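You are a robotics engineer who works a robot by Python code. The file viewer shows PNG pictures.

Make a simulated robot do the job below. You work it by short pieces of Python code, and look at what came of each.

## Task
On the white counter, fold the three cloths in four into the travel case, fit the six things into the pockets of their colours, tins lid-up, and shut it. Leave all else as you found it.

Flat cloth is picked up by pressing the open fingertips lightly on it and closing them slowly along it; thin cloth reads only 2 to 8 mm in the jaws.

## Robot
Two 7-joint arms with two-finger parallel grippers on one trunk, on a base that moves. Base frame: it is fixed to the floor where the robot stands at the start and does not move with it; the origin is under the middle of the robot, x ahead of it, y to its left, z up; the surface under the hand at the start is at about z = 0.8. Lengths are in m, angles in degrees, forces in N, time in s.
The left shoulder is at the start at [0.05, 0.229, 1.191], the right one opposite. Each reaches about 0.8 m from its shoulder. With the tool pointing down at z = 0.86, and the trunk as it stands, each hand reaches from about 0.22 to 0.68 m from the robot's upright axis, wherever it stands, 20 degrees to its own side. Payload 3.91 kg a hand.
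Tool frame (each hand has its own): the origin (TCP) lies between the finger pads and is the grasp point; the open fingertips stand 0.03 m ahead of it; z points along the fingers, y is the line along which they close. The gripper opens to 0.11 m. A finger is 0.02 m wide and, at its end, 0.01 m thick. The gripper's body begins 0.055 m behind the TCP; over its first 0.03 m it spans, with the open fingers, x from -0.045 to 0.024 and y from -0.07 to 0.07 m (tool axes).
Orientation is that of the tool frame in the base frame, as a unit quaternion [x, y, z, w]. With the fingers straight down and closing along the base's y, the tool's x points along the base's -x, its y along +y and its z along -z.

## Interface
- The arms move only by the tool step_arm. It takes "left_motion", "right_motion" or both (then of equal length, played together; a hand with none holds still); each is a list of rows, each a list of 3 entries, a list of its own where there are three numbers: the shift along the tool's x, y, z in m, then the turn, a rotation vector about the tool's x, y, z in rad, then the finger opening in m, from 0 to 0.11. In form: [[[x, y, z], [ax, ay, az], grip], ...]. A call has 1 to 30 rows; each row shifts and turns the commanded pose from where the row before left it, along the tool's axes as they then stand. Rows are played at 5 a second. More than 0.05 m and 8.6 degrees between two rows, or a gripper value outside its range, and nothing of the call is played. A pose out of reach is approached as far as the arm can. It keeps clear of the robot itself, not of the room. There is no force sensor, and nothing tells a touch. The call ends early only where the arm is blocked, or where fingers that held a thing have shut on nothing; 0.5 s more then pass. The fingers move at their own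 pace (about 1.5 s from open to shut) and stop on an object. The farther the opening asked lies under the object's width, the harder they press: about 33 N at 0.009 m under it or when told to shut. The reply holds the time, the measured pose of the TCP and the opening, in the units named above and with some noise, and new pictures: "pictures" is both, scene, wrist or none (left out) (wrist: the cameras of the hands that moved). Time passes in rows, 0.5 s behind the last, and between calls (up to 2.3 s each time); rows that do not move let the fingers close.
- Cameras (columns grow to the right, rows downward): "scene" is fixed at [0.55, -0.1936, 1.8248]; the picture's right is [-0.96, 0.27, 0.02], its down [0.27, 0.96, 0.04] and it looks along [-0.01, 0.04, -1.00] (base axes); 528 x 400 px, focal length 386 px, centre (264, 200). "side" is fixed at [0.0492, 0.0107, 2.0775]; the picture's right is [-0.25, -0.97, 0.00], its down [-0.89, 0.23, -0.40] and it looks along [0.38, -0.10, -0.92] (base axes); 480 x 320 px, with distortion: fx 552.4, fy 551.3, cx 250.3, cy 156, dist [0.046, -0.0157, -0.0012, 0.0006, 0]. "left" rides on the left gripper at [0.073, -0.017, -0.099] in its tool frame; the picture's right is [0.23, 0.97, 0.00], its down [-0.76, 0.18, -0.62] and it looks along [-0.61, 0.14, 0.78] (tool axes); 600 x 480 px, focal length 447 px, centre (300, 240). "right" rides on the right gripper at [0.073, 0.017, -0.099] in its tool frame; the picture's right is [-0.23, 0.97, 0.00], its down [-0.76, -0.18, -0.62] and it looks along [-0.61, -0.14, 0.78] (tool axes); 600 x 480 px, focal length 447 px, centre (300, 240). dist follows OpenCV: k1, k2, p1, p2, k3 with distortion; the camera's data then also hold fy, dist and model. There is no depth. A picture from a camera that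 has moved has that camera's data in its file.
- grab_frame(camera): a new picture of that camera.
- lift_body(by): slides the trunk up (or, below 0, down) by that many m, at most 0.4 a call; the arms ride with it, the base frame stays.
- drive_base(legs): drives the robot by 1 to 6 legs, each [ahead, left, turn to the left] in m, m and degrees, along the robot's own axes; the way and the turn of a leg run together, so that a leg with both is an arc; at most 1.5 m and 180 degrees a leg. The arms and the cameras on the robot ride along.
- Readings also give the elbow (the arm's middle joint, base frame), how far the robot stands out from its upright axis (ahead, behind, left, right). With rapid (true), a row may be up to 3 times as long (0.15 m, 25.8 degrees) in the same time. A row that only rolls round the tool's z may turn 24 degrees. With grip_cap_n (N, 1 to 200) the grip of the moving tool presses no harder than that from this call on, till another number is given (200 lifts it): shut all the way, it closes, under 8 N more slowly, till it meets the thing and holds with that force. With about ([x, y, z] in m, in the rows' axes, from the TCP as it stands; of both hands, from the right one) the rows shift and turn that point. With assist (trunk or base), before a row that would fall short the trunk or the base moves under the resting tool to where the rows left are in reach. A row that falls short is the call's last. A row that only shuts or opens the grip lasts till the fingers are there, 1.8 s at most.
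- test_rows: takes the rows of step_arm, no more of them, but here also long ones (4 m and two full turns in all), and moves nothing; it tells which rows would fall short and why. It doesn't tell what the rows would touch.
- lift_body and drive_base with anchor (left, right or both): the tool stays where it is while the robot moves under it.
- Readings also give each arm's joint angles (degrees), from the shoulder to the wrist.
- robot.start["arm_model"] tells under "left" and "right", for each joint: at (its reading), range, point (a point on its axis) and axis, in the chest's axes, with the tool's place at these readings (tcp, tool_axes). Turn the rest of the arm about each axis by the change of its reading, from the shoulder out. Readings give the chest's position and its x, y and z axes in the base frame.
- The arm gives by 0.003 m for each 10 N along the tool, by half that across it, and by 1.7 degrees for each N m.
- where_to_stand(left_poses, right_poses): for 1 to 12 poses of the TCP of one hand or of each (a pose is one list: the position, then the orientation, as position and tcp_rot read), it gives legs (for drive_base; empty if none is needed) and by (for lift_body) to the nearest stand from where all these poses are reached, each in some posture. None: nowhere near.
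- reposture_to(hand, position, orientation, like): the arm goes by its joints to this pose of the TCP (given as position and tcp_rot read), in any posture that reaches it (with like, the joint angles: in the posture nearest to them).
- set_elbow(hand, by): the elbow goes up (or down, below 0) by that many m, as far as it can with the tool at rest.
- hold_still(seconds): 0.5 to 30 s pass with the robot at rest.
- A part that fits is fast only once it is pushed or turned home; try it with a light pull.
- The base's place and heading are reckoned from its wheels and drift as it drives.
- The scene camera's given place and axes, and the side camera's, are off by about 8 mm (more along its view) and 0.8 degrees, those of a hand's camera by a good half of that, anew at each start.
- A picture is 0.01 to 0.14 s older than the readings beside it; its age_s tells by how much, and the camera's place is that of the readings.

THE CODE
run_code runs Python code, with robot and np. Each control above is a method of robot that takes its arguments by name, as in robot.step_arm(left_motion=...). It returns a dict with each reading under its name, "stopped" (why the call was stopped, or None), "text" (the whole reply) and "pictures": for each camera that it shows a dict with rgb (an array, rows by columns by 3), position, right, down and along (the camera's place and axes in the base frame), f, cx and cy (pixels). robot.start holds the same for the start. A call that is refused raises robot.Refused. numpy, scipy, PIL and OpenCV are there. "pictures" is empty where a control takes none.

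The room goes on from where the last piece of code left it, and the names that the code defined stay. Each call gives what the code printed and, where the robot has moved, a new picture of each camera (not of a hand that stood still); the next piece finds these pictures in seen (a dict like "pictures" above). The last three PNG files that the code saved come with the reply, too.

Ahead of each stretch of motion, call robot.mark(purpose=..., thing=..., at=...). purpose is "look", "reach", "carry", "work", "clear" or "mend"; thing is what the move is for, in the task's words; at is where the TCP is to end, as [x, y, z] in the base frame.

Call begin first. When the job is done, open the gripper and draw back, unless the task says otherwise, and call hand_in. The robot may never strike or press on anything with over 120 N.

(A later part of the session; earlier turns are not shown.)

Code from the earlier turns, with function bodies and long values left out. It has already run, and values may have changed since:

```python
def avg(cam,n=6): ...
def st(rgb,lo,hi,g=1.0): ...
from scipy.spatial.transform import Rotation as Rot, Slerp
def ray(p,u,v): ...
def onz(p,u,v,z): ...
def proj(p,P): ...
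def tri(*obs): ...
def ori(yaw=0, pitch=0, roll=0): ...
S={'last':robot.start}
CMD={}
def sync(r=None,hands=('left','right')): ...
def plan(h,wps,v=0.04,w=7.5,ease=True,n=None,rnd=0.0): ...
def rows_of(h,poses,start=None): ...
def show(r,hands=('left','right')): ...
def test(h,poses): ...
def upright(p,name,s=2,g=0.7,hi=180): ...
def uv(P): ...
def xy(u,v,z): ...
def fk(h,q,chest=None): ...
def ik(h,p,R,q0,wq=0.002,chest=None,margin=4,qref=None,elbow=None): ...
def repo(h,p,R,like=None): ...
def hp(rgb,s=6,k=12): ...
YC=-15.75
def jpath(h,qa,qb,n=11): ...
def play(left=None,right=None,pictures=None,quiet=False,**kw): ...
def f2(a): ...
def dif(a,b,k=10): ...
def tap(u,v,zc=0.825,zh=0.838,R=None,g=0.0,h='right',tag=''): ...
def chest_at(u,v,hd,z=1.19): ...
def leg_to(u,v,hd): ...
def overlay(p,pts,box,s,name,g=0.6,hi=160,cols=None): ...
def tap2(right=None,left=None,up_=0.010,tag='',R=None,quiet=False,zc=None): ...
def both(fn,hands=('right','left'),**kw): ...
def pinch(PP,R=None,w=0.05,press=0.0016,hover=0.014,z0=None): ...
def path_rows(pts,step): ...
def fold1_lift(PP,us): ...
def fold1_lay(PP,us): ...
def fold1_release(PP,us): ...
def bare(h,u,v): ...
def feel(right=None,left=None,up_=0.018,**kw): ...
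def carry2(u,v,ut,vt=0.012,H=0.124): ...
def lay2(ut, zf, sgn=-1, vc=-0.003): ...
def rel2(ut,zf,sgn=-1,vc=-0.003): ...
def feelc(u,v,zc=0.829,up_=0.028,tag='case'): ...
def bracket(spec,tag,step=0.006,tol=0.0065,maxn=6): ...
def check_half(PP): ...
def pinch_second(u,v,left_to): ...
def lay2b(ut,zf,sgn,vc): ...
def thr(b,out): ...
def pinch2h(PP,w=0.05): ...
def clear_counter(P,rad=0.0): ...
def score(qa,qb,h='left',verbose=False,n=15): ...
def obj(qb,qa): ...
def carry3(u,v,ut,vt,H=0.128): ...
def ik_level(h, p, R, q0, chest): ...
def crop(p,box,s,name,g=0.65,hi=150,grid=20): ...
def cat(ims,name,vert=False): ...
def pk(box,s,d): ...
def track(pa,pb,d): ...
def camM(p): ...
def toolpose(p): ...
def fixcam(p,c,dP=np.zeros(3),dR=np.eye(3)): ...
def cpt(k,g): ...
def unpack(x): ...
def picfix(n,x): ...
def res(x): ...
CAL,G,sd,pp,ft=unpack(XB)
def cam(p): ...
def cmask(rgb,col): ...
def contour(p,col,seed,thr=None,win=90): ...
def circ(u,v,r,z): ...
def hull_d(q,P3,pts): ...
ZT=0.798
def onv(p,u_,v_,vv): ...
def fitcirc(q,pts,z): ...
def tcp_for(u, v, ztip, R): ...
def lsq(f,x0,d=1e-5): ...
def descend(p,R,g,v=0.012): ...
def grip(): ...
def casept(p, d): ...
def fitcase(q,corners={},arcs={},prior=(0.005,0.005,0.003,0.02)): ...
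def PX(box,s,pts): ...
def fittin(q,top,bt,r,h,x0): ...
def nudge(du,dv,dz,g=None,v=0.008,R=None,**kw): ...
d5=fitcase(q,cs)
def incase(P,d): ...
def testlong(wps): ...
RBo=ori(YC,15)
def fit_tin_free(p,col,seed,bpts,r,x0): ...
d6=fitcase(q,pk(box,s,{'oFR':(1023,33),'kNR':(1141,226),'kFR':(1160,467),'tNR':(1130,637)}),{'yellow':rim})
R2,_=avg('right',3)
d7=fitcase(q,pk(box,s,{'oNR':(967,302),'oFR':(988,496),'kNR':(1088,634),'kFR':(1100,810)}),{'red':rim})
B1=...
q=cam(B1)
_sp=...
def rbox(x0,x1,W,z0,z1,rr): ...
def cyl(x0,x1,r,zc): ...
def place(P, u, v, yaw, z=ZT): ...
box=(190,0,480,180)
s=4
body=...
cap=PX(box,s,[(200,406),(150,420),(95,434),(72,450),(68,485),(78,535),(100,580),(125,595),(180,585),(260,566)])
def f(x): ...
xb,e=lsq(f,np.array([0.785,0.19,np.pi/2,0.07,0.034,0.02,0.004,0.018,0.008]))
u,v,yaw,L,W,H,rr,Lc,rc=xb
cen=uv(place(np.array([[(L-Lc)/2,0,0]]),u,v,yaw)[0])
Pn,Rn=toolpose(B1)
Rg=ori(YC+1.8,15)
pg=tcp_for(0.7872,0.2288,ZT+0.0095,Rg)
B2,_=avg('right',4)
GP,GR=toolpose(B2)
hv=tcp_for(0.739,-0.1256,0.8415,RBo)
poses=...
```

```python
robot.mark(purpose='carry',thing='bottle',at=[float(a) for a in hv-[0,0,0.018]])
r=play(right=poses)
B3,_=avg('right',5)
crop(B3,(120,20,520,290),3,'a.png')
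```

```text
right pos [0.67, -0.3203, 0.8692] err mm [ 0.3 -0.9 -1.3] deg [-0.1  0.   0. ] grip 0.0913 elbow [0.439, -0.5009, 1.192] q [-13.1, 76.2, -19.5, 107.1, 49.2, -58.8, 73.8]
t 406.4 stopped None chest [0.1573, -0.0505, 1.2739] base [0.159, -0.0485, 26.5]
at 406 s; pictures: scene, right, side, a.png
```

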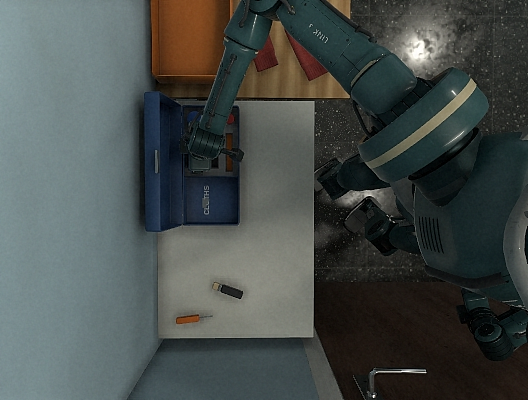

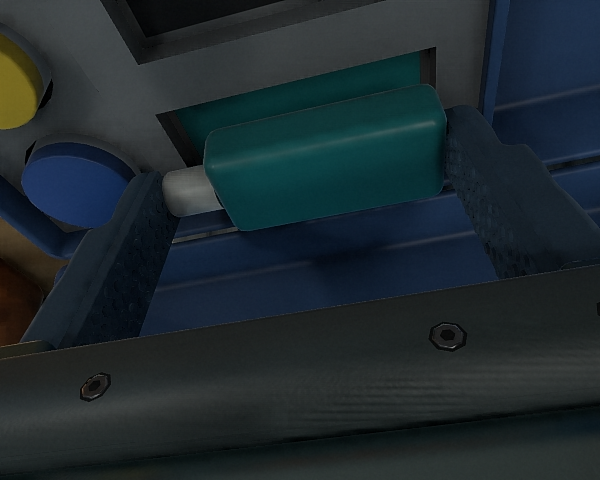

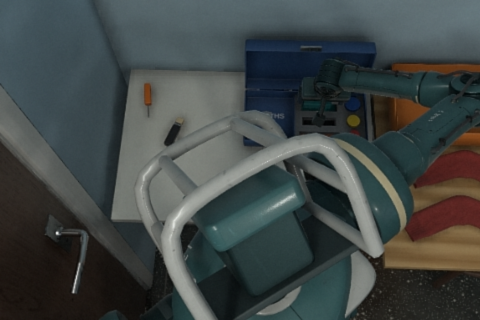

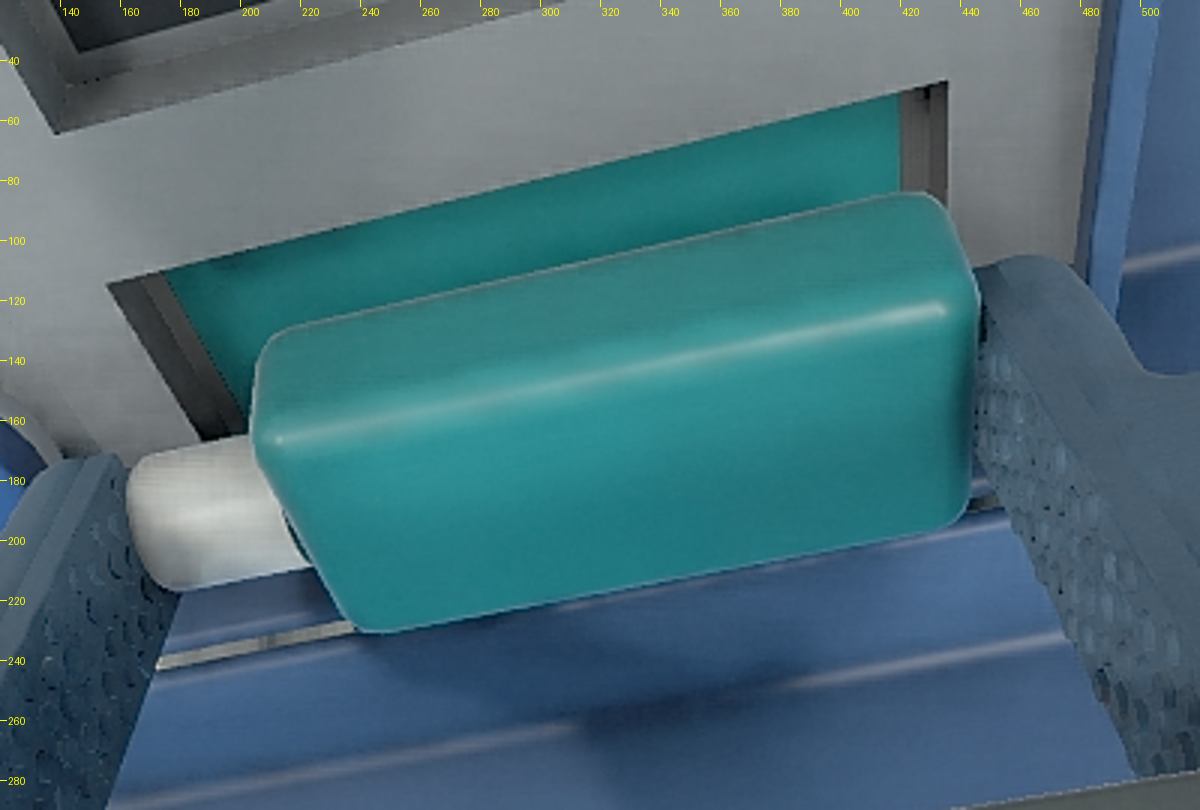

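```python
box=(130,50,500,270); s=3.2
q2=cam(B2); q1=cam(B1); q=cam(B3)
body2=PX(box,s,[(237,370),(239,320),(248,280),(275,256),(450,217),(700,160),(900,115),(945,110),(970,120),(990,165),(1012,220),(1011,300),(1004,430),(993,457),(960,469),(750,508),(550,547),(385,578),(355,574),(335,555),(290,485),(255,415)])
cap2=PX(box,s,[(220,370),(170,380),(130,390),(108,410),(104,440),(112,485),(135,525),(160,534),(220,524),(280,513)])
def f(x):
    u,v,yaw,L,W,H,rr,Lc,rc,u2,v2,yaw2=x
    return np.concatenate([hull_d(q1,place(rbox(0,L,W,0,H,rr),u,v,yaw),body),hull_d(q1,place(cyl(-Lc,0.004,rc,H/2),u,v,yaw),cap),
        hull_d(q2,place(rbox(0,L,W,0,H,rr),u2,v2,yaw2),body2),hull_d(q2,place(cyl(-Lc,0.004,rc,H/2),u2,v2,yaw2),cap2)])
xb2,e=lsq(f,np.r_[xb,xb[:3]]); print(xb2,np.degrees(xb2[[2,11]]),e)
_,_,_,L,W,H,rr,Lc,rc,u2,v2,yaw2=xb2
foot=place(np.array([[-Lc,-W/2,0],[-Lc,W/2,0],[L,W/2,0],[L,-W/2,0]]),u2,v2,yaw2)
Pn,Rn=toolpose(B3)
now=np.array([Pn+Rn@(GR.T@(P-GP)) for P in foot])
box=(120,20,520,290); s=3
d8=fitcase(q,pk(box,s,{'kFR':(55,134),'tNR':(106,285),'tNL':(948,81)}))
print('foot in case',[incase(P,d8).round(4) for P in now],now[:,2])
print('pocket',G[10:14])
for a in PX(box,s,[(106,285),(948,81),(948,200),(200,437)]): print(uv(onz(q,*a,0.820)))
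print([uv(P).round(4) for P in now])
```

```text
[0.788  0.2006 1.6023 0.0728 0.0351 0.0194 0.0047 0.0172 0.0079 0.788  0.2006 1.6031] [91.8039 91.8502] 0.40199074627502557
case shift mm [ 1.6 -1.1  0.7] yaw 0.63 rms 0.3
foot in case [array([ 0.7543, -0.1706]), array([ 0.7192, -0.1703]), array([ 0.7199, -0.0803]), array([ 0.755 , -0.0806])] [0.8314 0.8313 0.8317 0.8317]
pocket [ 0.7187  0.7564 -0.1705 -0.0772]
[ 0.7207 -0.1715  0.82  ]
[ 0.7197 -0.0779  0.82  ]
[ 0.7343 -0.0776  0.82  ]
[ 0.7452 -0.1711  0.82  ]
[array([ 0.7561, -0.1709,  0.8314]), array([ 0.721 , -0.1711,  0.8313]), array([ 0.7207, -0.0811,  0.8317]), array([ 0.7558, -0.081 ,  0.8317])]
at 406 s; pictures: none, as the robot has not moved
```

```python
Rp=ori(YC+0.45,15)
tip=uv(CMD['right'][0]+CMD['right'][1]@[0,0,0.03]); print(tip)
p1=tcp_for(tip[0]+0.0004,tip[1]+0.0016,tip[2]-0.006,Rp); p2=tcp_for(tip[0]+0.0004,tip[1]+0.0016,tip[2]-0.017,Rp)
r=play(right=plan('right',[(p1,Rp,None),(p2,Rp,None)],v=0.005))
B4,_=avg('right',4)
Pn,Rn=toolpose(B4); print(uv(Pn+Rn@[0,0,0.03]))
crop(B4,(120,20,520,290),3,'a.png')
```

```text
[ 0.739  -0.1256  0.8415]
right pos [0.6702, -0.3188, 0.8528] err mm [-0.3 -0.8 -0.7] deg [-0.   0.1  0. ] grip 0.0913 elbow [0.4351, -0.496, 1.174] q [-11.5, 72.8, -21.0, 104.7, 47.0, -58.8, 71.9]
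t 407.8 stopped None chest [0.1571, -0.0505, 1.2739] base [0.159, -0.0485, 26.5]
[ 0.7392 -0.1248  0.8234]
at 408 s; pictures: scene, right, side, a.png
```

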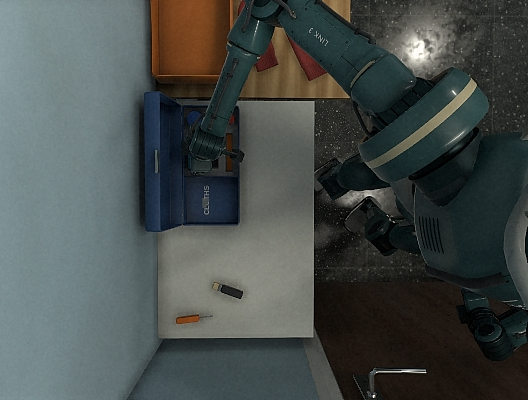

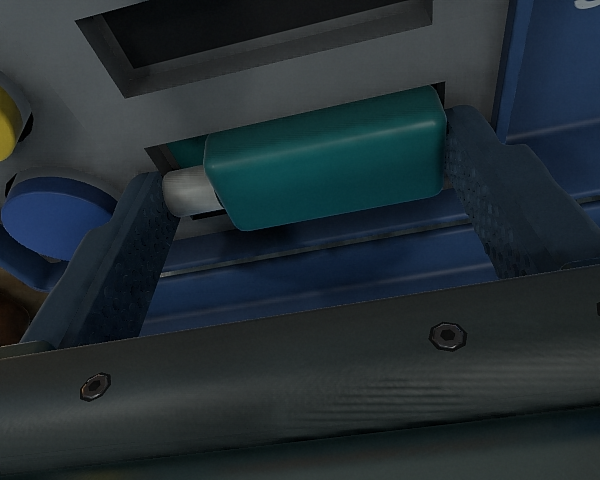

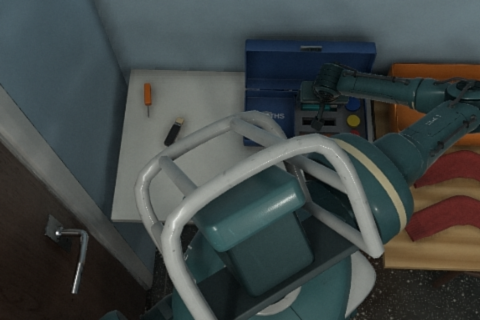

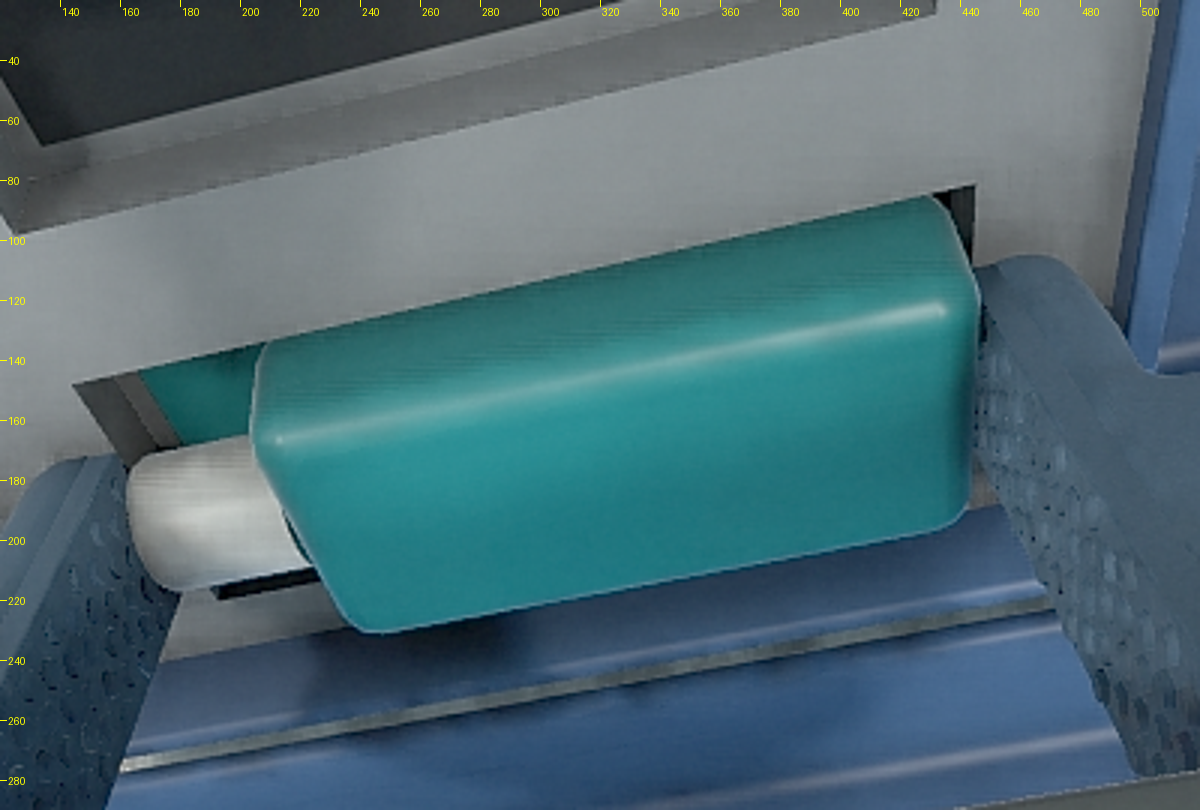

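```python
p0=CMD['right'][0].copy()
robot.mark(purpose='clear',thing='bottle',at=[float(a) for a in p0+[0,0,0.032]])
play(right=[(p0,Rp,0.098)],quiet=True)
r=play(right=plan('right',[(p0+xy(-0.004,0,0.03),None,None)],v=0.015),pictures='wrist'); B5=r['pictures']['right']
crop(B5,(100,0,520,270),2.8,'a.png')
Rk=ori(YC-22,0)
for yw in (-90,90):
    Rq=ori(YC+yw,0)
    print(yw); testlong([(xy(0.68,-0.05,0.90),ori(YC-5,8)),(tcp_for(0.65,0.238,ZT+0.045,Rk),Rk),(tcp_for(0.65,0.238,ZT+0.008,Rk),Rk),(xy(0.65,0.22,0.897),Rk),(xy(0.69,-0.10,0.897),Rq),(tcp_for(0.69,-0.125,0.821,Rq),Rq)])
print(robot.start['arm_model']['right'])
```

```text
right pos [0.6671, -0.318, 0.8824] err mm [ 0.5 -1.1 -1.1] deg [-0.   0.1  0. ] grip 0.0983 elbow [0.4421, -0.5028, 1.207] q [-14.7, 79.1, -18.2, 109.5, 50.7, -58.5, 75.2]
t 409.4 stopped None chest [0.1572, -0.0504, 1.2739] base [0.159, -0.0485, 26.5]
-90
every row is in reach
90
every row is in reach
{'at': [73.86, 37.95, -75.03, 102.36, -101.06, 97.64, -117.9], 'range': [[-66.0, 170.0], [-23.0, 147.0], [-147.0, 147.0], [2.0, 144.0], [-164.0, 164.0], [-115.0, 115.0], [-172.0, 172.0]], 'point': [[0.05, -0.1646, 0.0], [0.05, -0.229, 0.0], [0.1204, -0.2862, -0.0204], [0.2977, -0.4044, -0.0663], [0.3599, -0.3291, -0.058], [0.4549, -0.1504, -0.0319], [0.4544, -0.1505, -0.0869]], 'axis': [[0.0, -1.0, 0.0], [-0.2781, 0.0, -0.9606], [0.7575, -0.615, -0.2193], [0.116, -0.2037, 0.9721], [0.4655, 0.8758, 0.1279], [-0.8834, 0.4686, 0.0063], [-0.008, -0.0015, -1.0]], 'slides': [False, False, False, False, False, False, False], 'tcp': [0.4533, -0.1507, -0.2219], 'tool_axes': [[-1.0, 0.0007, 0.008], [0.0007, 1.0, -0.0015], [-0.008, -0.0015, -1.0]]}
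at 409 s; pictures: scene, right, side, a.png
```

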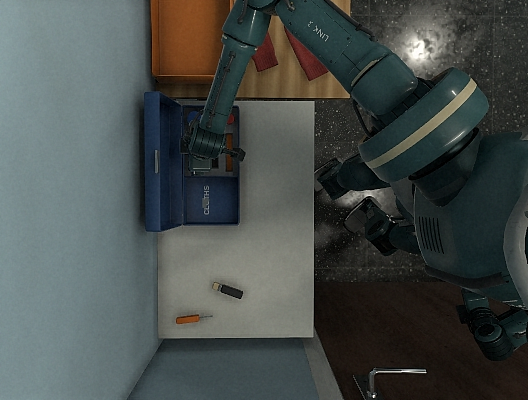

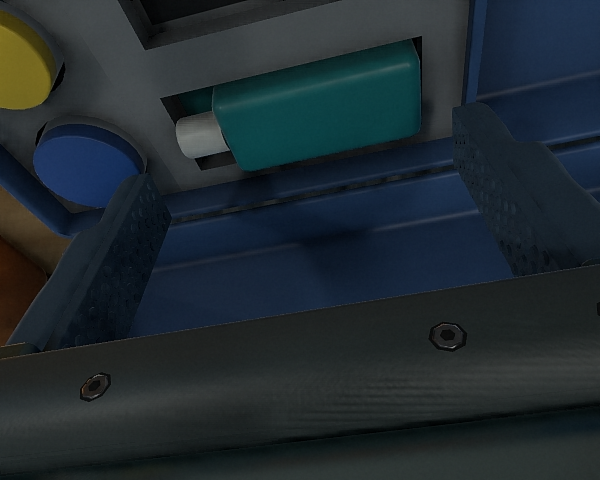

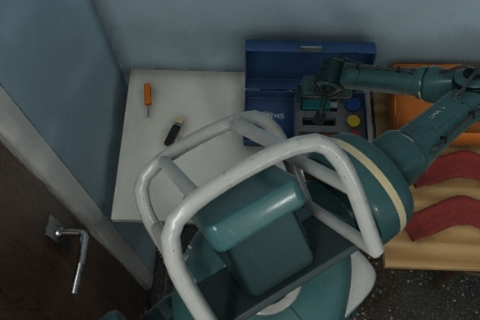

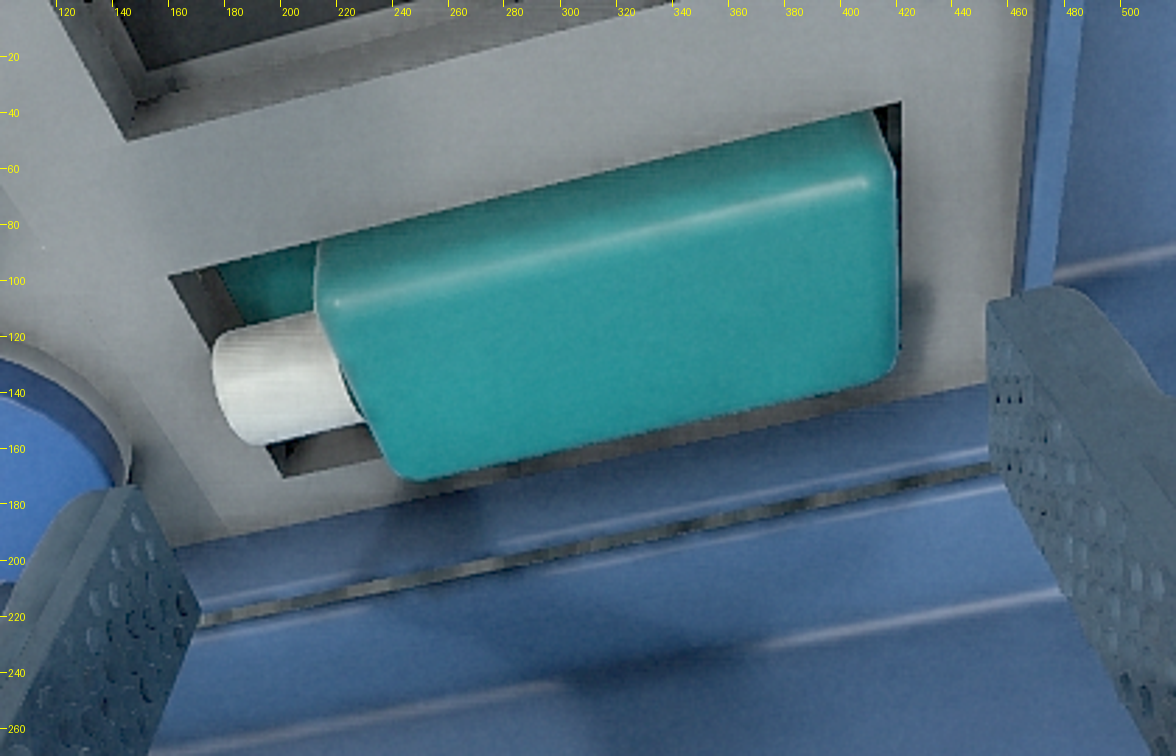

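```python
box=(100,0,520,270); s=2.8; q=cam(B5)
d9=fitcase(q,pk(box,s,{'kFR':(127,141),'tNR':(168,276),'tNL':(901,101),'tFR':(283,477)}))
b5=PX(box,s,[(315,270),(314,305),(340,365),(370,430),(395,470),(420,482),(550,452),(700,419),(870,382),(895,365),(898,300),(895,200),(888,155),(878,130)])
c5=PX(box,s,[(300,313),(250,325),(222,335),(212,365),(220,410),(240,440),(262,445),(310,435),(350,426)])
def f(x):
    u,v,yaw,z,tl=x
    Rt=Rot.from_euler('y',tl).as_matrix()
    return np.concatenate([hull_d(q,place(rbox(0,L,W,0,H,rr)@Rt.T,u,v,yaw,z),b5),hull_d(q,place(cyl(-Lc,0.004,rc,H/2)@Rt.T,u,v,yaw,z),c5)])
x,e=lsq(f,np.array([0.739,-0.153,np.pi/2,0.812,0])); print(x,np.degrees(x[[2,4]]),e)
tgt=tcp_for(0.65,0.238,ZT+0.048,Rk)
poses=plan('right',[(xy(0.70,-0.05,0.90),ori(YC-3,11),0.08),(xy(0.655,0.18,0.90),ori(YC-19,1),0.05),(tgt,Rk,0.05)],v=0.045,rnd=1.0)
t=test('right',poses)
if x[3]<0.8145 and t['text'].startswith('every row'):
    robot.mark(purpose='reach',thing='brush',at=[float(a) for a in tcp_for(0.65,0.238,ZT+0.008,Rk)])
    r=play(right=poses)
    K1,_=avg('right',5)
    crop(K1,(170,0,470,300),3.3,'b.png')
```

```text
case shift mm [ 1.6 -1.1  0.7] yaw 0.62 rms 0.6
[ 0.7387 -0.1527  1.598   0.8123 -0.0019] [91.5578 -0.1078] 0.4375266141371092
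every row is in reach
right pos [0.69, 0.0522, 0.8754] err mm [-0.2 -0.4 -0.6] deg [-0. -0. -0.] grip 0.0506 elbow [0.5171, -0.1941, 1.051] q [40.2, 13.5, -39.8, 69.8, 33.6, -95.9, 94.6]
t 412.0 stopped None chest [0.1572, -0.0507, 1.2737] base [0.159, -0.0485, 26.5]
at 412 s; pictures: scene, right, side, b.png
```

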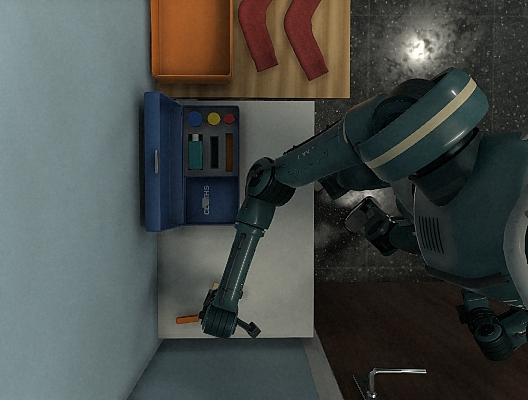

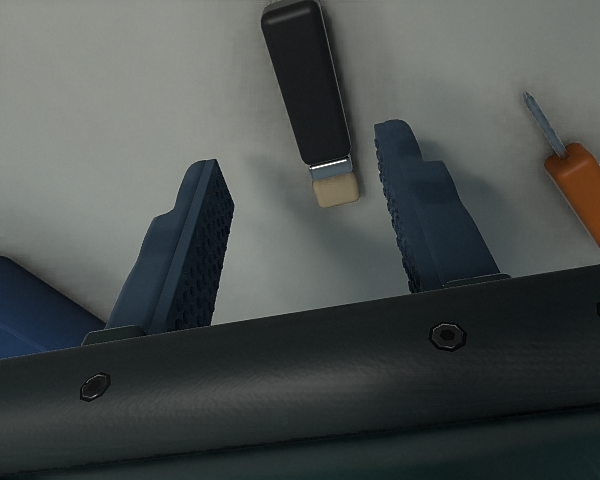

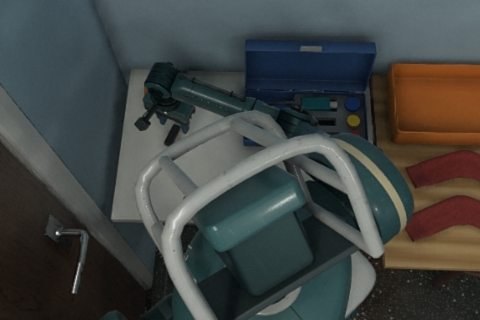

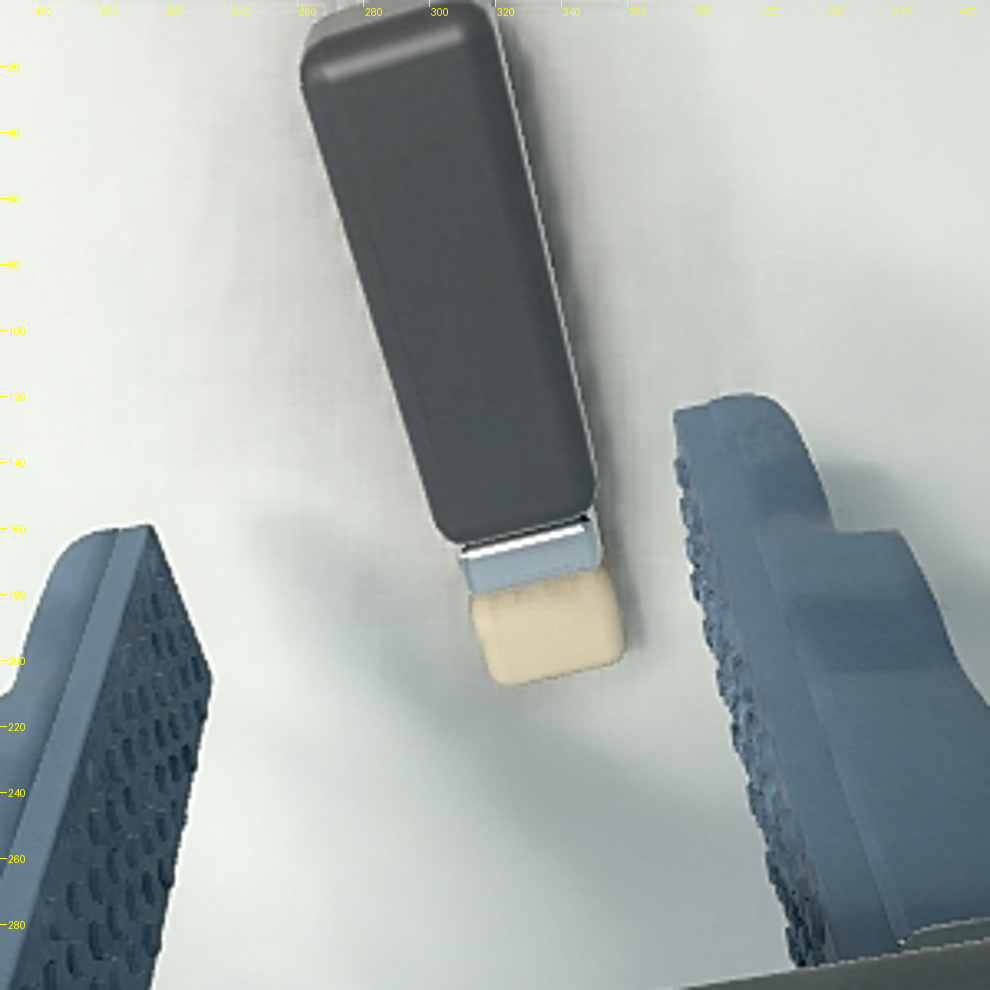

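```python
crop(R2,(110,225,220,345),7,'a.png')
crop(K1,(240,0,380,220),4.5,'b.png',g=0.5)
crop(K1,(500,70,600,260),5,'c.png')
```

```text
at 412 s; pictures: a.png, b.png, c.png
```

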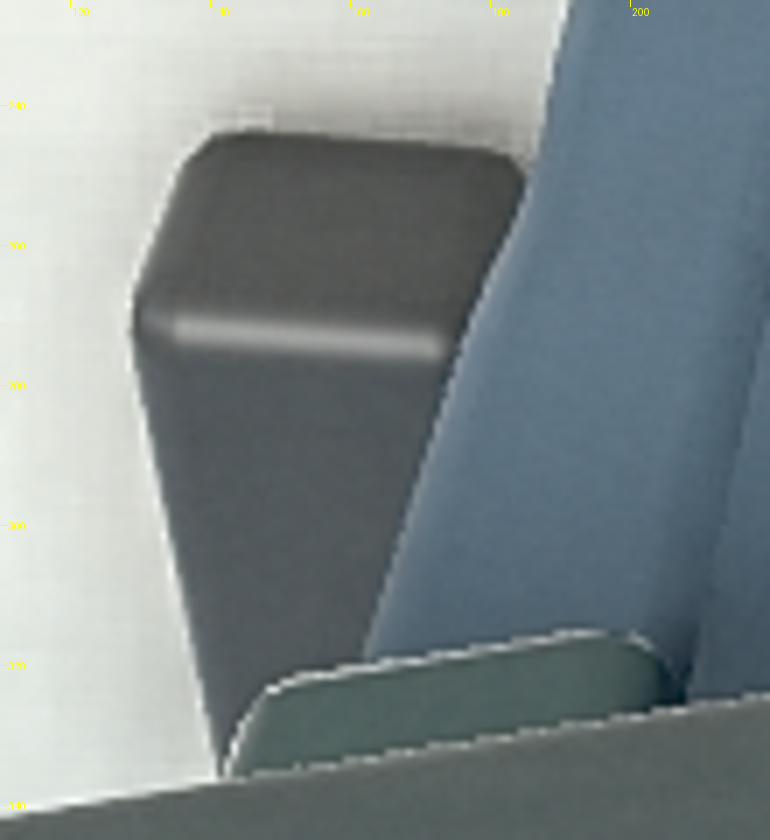

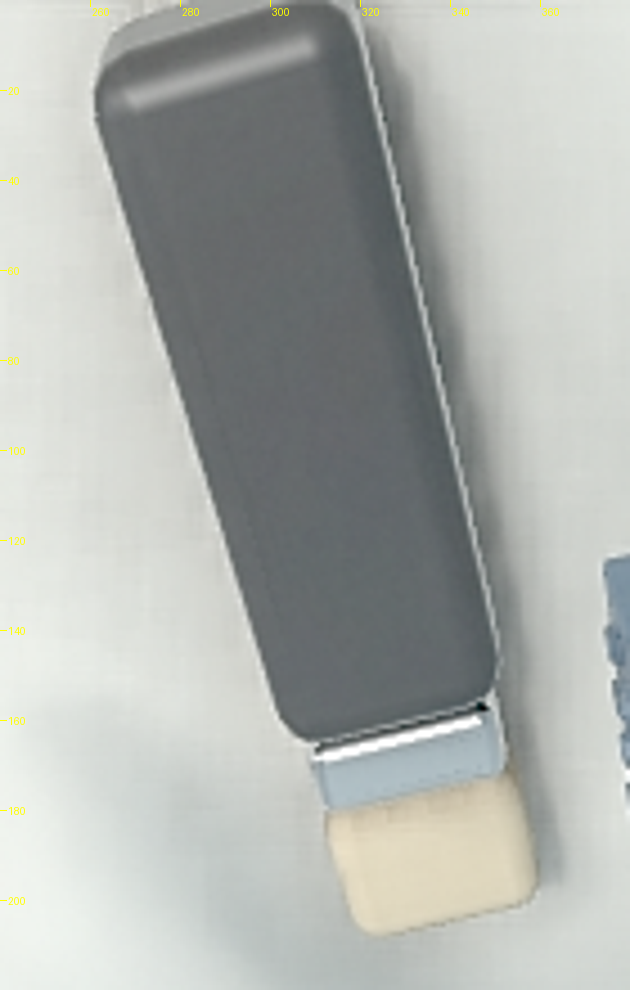

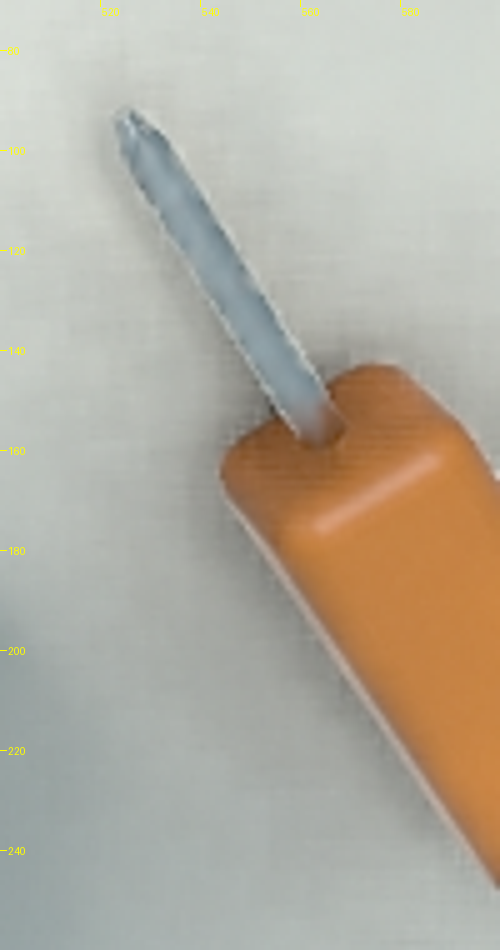

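```python
qa=cam(K1); qb=cam(R2)
ha=PX((240,0),4.5,[(105,45),(125,22),(160,7),(95,95),(98,130),(140,270),(200,460),(255,640),(277,712),(295,737),(320,741),(400,721),(475,701),(496,675),(497,640),(460,460),(420,270),(380,90),(360,25)])
hb=PX((110,225),7,[(133,325),(140,280),(165,215),(185,165),(215,134),(260,131),(370,140),(490,151),(518,170),(150,430),(185,600),(215,750)])
ba=PX((240,0),4.5,[(328,835),(340,875),(355,920),(375,936),(450,920),(520,904),(538,880),(530,830),(520,785)])
def f(x):
    u,v,yaw,L,W,H,rr,Lt,Wb,Hb=x
    P=place(rbox(0,L,W,0,H,rr),u,v,yaw)
    return np.concatenate([hull_d(qa,P,ha),hull_d(qb,P,hb),hull_d(qa,place(rbox(L,Lt,Wb,H/2-Hb/2,H/2+Hb/2,0.003),u,v,yaw),ba),[(Hb-0.6*H)/0.002]])
xk,e=lsq(f,np.array([0.612,0.255,np.radians(-22),0.06,0.019,0.016,0.004,0.081,0.018,0.01])); print(xk,np.degrees(xk[2]),e)
print('centre',uv(place(np.array([[xk[7]/2,0,0]]),*xk[:3])[0]))
print('pocket',G[6]-G[5],G[8]-G[7])
# screwdriver from K1 and B1
sa=PX((500,70),5,[(219,475),(232,445),(262,425),(345,372),(380,363),(405,375),(440,405),(470,435),(495,475),(235,510),(300,605),(400,745),(490,875)])
sb=np.array([(577,35),(580,5),(592,55)])
crop(B1,(560,0,600,70),10,'a.png'); crop(B2,(570,20,600,140),8,'b.png')
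```

```text
[ 0.6126  0.2586 -0.3386  0.0598  0.021   0.0177  0.0042  0.0841  0.0189  0.0106] -19.40013801173622 0.3617920283844384
centre [0.6523 0.2447 0.798 ]
pocket 0.0230382695298601 0.08528553639592615
at 412 s; pictures: a.png, b.png
```

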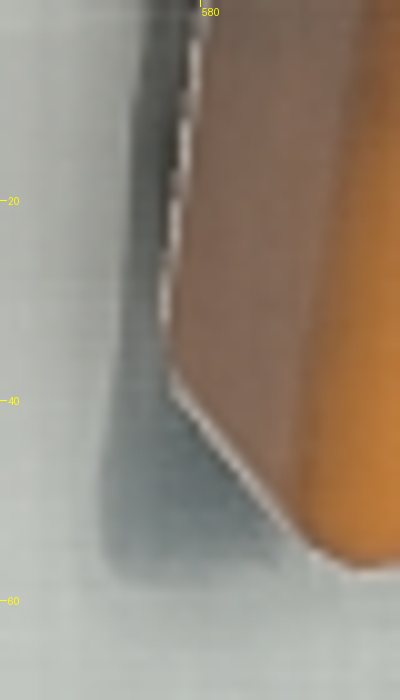

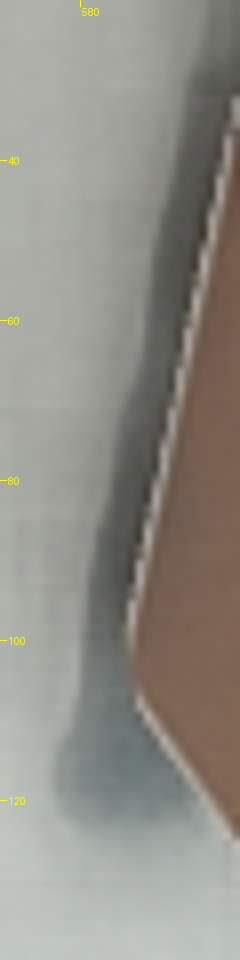

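```python
Rg=ori(YC+np.degrees(xk[2]),0)
c=uv(place(np.array([[0.036,0,0]]),*xk[:3])[0]); print(c)
pg=tcp_for(c[0],c[1]+0.0005,ZT+0.0098,Rg)
robot.mark(purpose='reach',thing='brush',at=[float(a) for a in pg])
play(right=plan('right',[(pg+[0,0,0.02],Rg,0.04),(pg,Rg,0.036)],v=0.012),quiet=True)
r=play(right=[(pg,Rg,0.0)],grip_cap_n=20)
K2,_=avg('right',4); GP,GR=toolpose(K2); print(uv(GP+GR@[0,0,0.03]))
crop(K2,(200,20,420,300),3.5,'a.png')
Rq=ori(YC+90.5,0)
hv=tcp_for(0.6904,-0.1302,0.843,Rq)
poses=plan('right',[(pg+[0,0,0.04],Rg,0),(xy(0.655,0.19,0.897),ori(YC-8,0),0),(xy(0.688,-0.10,0.897),ori(YC+86,0),0),(hv+[0,0,0.01],Rq,0),(hv,Rq,0)],v=0.035,rnd=0.8)
test('right',poses); print(len(poses))
```

```text
[0.6466 0.2467 0.798 ]
right pos [0.6896, 0.0615, 0.8366] err mm [ 0.2 -0.9 -1.2] deg [0.1 0.1 0. ] grip 0.02 elbow [0.5141, -0.1799, 1.0501] q [40.5, 11.2, -42.6, 61.5, 33.3, -88.8, 91.1]
t 414.7 stopped None chest [0.1572, -0.0505, 1.274] base [0.159, -0.0485, 26.5]
[0.6468 0.2469 0.8065]
every row is in reach
19
at 415 s; pictures: scene, right, side, a.png
```

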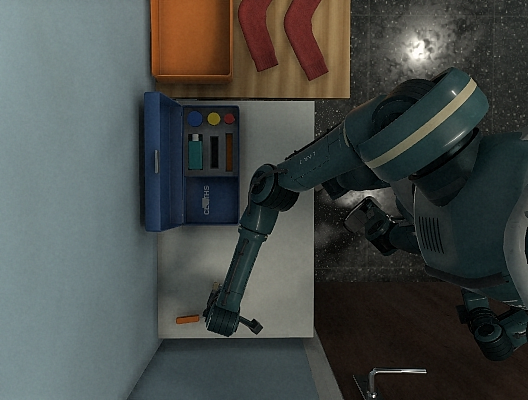

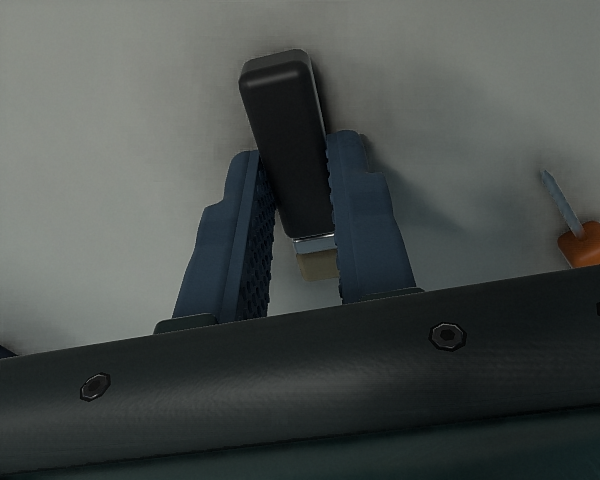

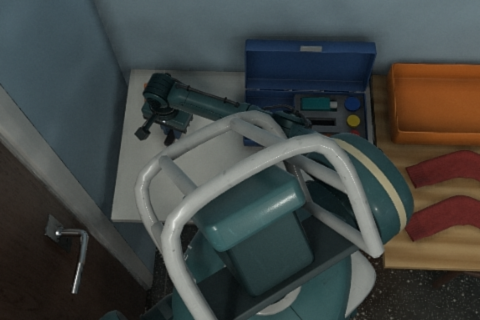

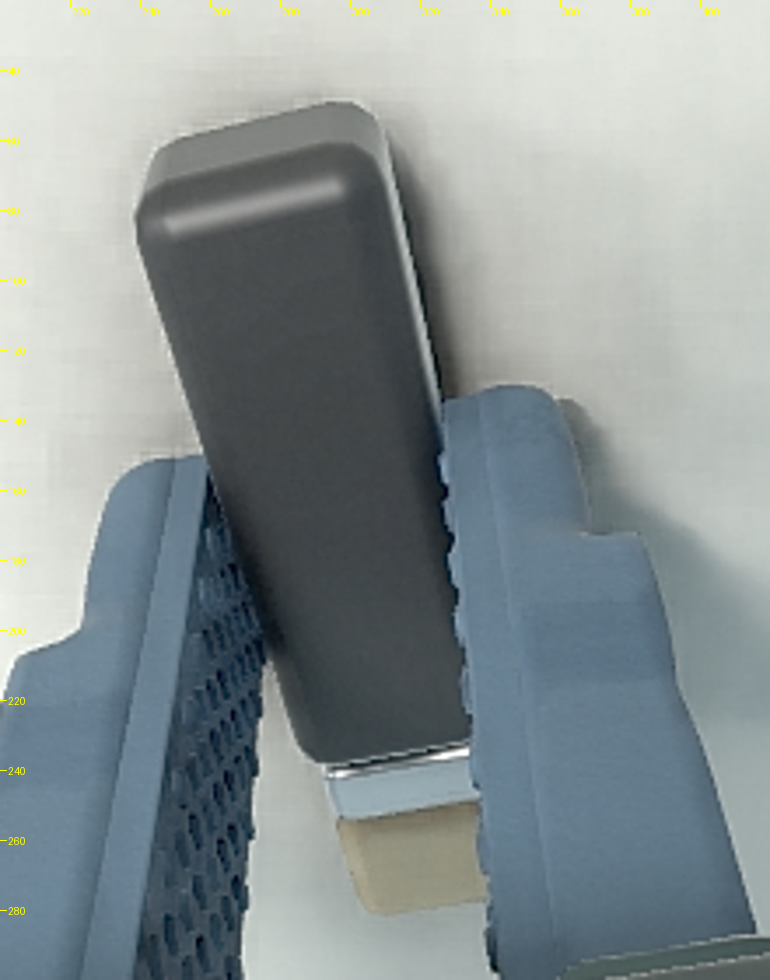

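```python
qc=cam(K2)
hc=PX((200,20),3.5,[(136,220),(143,185),(158,152),(180,139),(250,121),(325,102),(355,103),(378,122),(395,185),(415,285),(436,385),(145,270),(175,360),(203,445),(280,690),(298,742),(320,763),(400,752),(460,743)])
bc=PX((200,20),3.5,[(340,830),(355,875),(366,905),(385,914),(430,908),(480,902)])
def f(x):
    u,v,yaw,L,W,H,rr,Lt,Wb,Hb,u2,v2,yaw2=x
    P=place(rbox(0,L,W,0,H,rr),u,v,yaw); Bb=rbox(L,Lt,Wb,H/2-Hb/2,H/2+Hb/2,0.003)
    return np.concatenate([hull_d(qa,P,ha),hull_d(qb,P,hb),hull_d(qa,place(Bb,u,v,yaw),ba),[(Hb-0.6*H)/0.004],
       hull_d(qc,place(rbox(0,L,W,0,H,rr),u2,v2,yaw2),hc),hull_d(qc,place(Bb,u2,v2,yaw2),bc),[(u2-u)/0.0003]])
xk2,e=lsq(f,np.r_[xk,xk[:3]]); print(xk2,np.degrees(xk2[[2,12]]),e)
footK=place(np.array([[0,-xk2[4]/2,0],[0,xk2[4]/2,0],[xk2[7],xk2[4]/2,0],[xk2[7],-xk2[4]/2,0]]),*xk2[10:13])
print([(GR.T@(P-GP)).round(4) for P in footK])
robot.mark(purpose='carry',thing='brush',at=[float(a) for a in hv-[0,0,0.021]])
r=play(right=poses)
K3,_=avg('right',5)
crop(K3,(130,0,480,300),3.3,'a.png')
```

```text
[ 0.6127  0.2585 -0.3383  0.0597  0.0208  0.0175  0.004   0.0843  0.0189  0.01    0.6129  0.2586 -0.3334] [-19.3858 -19.1016] 0.3533301218566403
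[array([ 0.0359, -0.0105,  0.0386]), array([0.0359, 0.0103, 0.0385]), array([-0.0484,  0.0106,  0.0384]), array([-0.0484, -0.0102,  0.0385])]
right pos [0.6287, -0.3142, 0.8714] err mm [-0.4 -1.5 -1.6] deg [-0.  -0.2  0.1] grip 0.02 elbow [0.4582, -0.4991, 1.228] q [4.1, 83.4, -40.8, 106.6, 70.8, -57.4, -23.2]
t 418.9 stopped None chest [0.1575, -0.0505, 1.2747] base [0.159, -0.0485, 26.5]
at 419 s; pictures: scene, right, side, a.png
```

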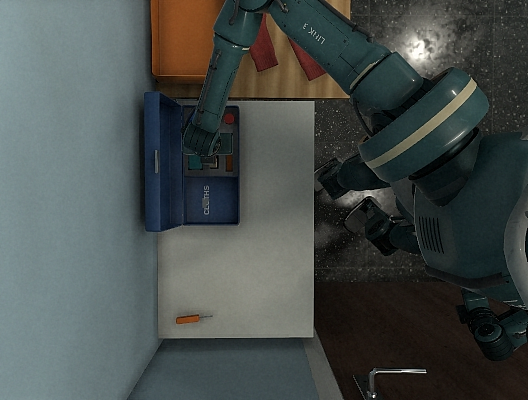

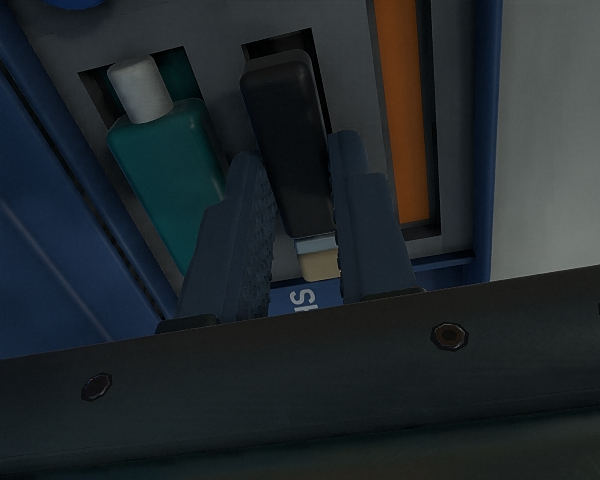

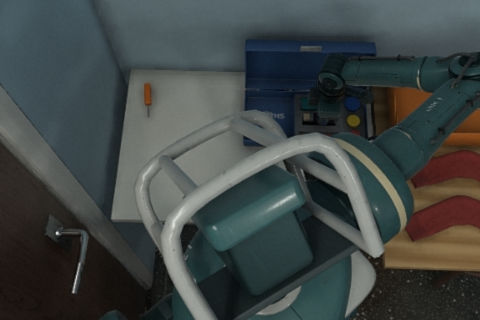

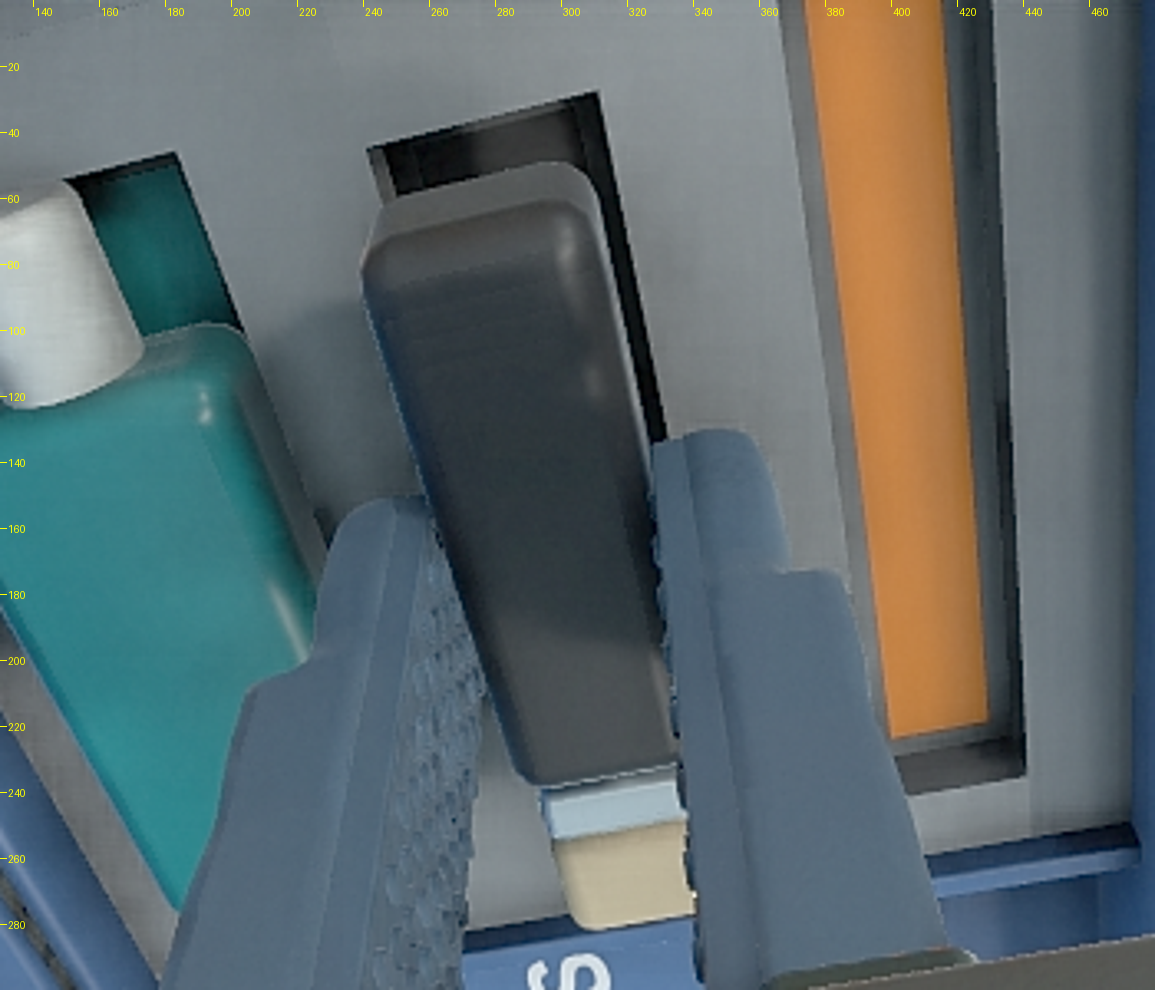

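```python
box=(130,0); s=3.3; q=cam(K3)
cs=pk(box,s,{'kFR':(367,148),'kNR':(598,91),'tNR':(177,152),'oNL':(1026,776)}); cs['tFR']=(78.7,72.3)
d10=fitcase(q,cs)
Pn,Rn=toolpose(K3)
now=np.array([Pn+Rn@(GR.T@(P-GP)) for P in footK])
print('foot in case',[incase(P,d10).round(4) for P in now],now[:,2])
print('pocket',G[5:9])
for k in cs: print(k,proj(q,casept(np.array([uv(cpt(k,G))]),d10))[0].round(1),np.round(cs[k],1))
for a in PX(box,s,[(367,148),(598,91),(666,438),(992,0),(1026,776),(778,0),(860,650)]): print(uv(onz(q,*a,0.8196+d10[2])).round(4))
print([uv(P).round(4) for P in now])
```

```text
case shift mm [ 2.4 -1.7  0.6] yaw 0.36 rms 1.47
foot in case [array([ 0.7  , -0.166]), array([ 0.6791, -0.1661]), array([ 0.6788, -0.0818]), array([ 0.6997, -0.0817])] [0.8326 0.8326 0.8333 0.8332]
pocket [ 0.6772  0.7003 -0.1666 -0.0813]
kFR [241.9  44.9] [241.2  44.8]
kNR [312.   27.6] [311.2  27.6]
tNR [183.5  46. ] [183.6  46.1]
oNL [440.4 233.3] [440.9 235.2]
tFR [77.2 72.7] [78.7 72.3]
[ 0.703  -0.1683  0.8202]
[ 0.68   -0.1684  0.8202]
[ 0.6799 -0.1318  0.8202]
[ 0.6431 -0.1681  0.8202]
[ 0.6421 -0.0743  0.8202]
[ 0.6623 -0.1724  0.8202]
[ 0.6615 -0.099   0.8202]
[array([ 0.7025, -0.1676,  0.8326]), array([ 0.6817, -0.1678,  0.8326]), array([ 0.6808, -0.0835,  0.8333]), array([ 0.7017, -0.0833,  0.8332])]
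at 419 s; pictures: none, as the robot has not moved
```

```python
Rp=ori(YC+90.3,0)
p0=CMD['right'][0].copy()
p1=p0+xy(-0.0007,0.0003,-0.007); p2=p0+xy(-0.0007,0.0003,-0.020)
r=play(right=plan('right',[(p1,Rp,None),(p2,Rp,None)],v=0.005))
K4,_=avg('right',4)
Pn,Rn=toolpose(K4); print(uv(Pn+Rn@[0,0,0.03]))
crop(K4,(130,0,480,300),3.3,'a.png')
```

```text
right pos [0.6284, -0.313, 0.8514] err mm [-0.1 -0.8 -1.6] deg [-0.  -0.2  0.1] grip 0.02 elbow [0.4581, -0.495, 1.21] q [4.0, 80.1, -41.6, 104.0, 68.4, -57.1, -23.5]
t 420.4 stopped None chest [0.1574, -0.0504, 1.2747] base [0.159, -0.0485, 26.5]
[ 0.6912 -0.1309  0.8216]
at 421 s; pictures: scene, right, side, a.png
```

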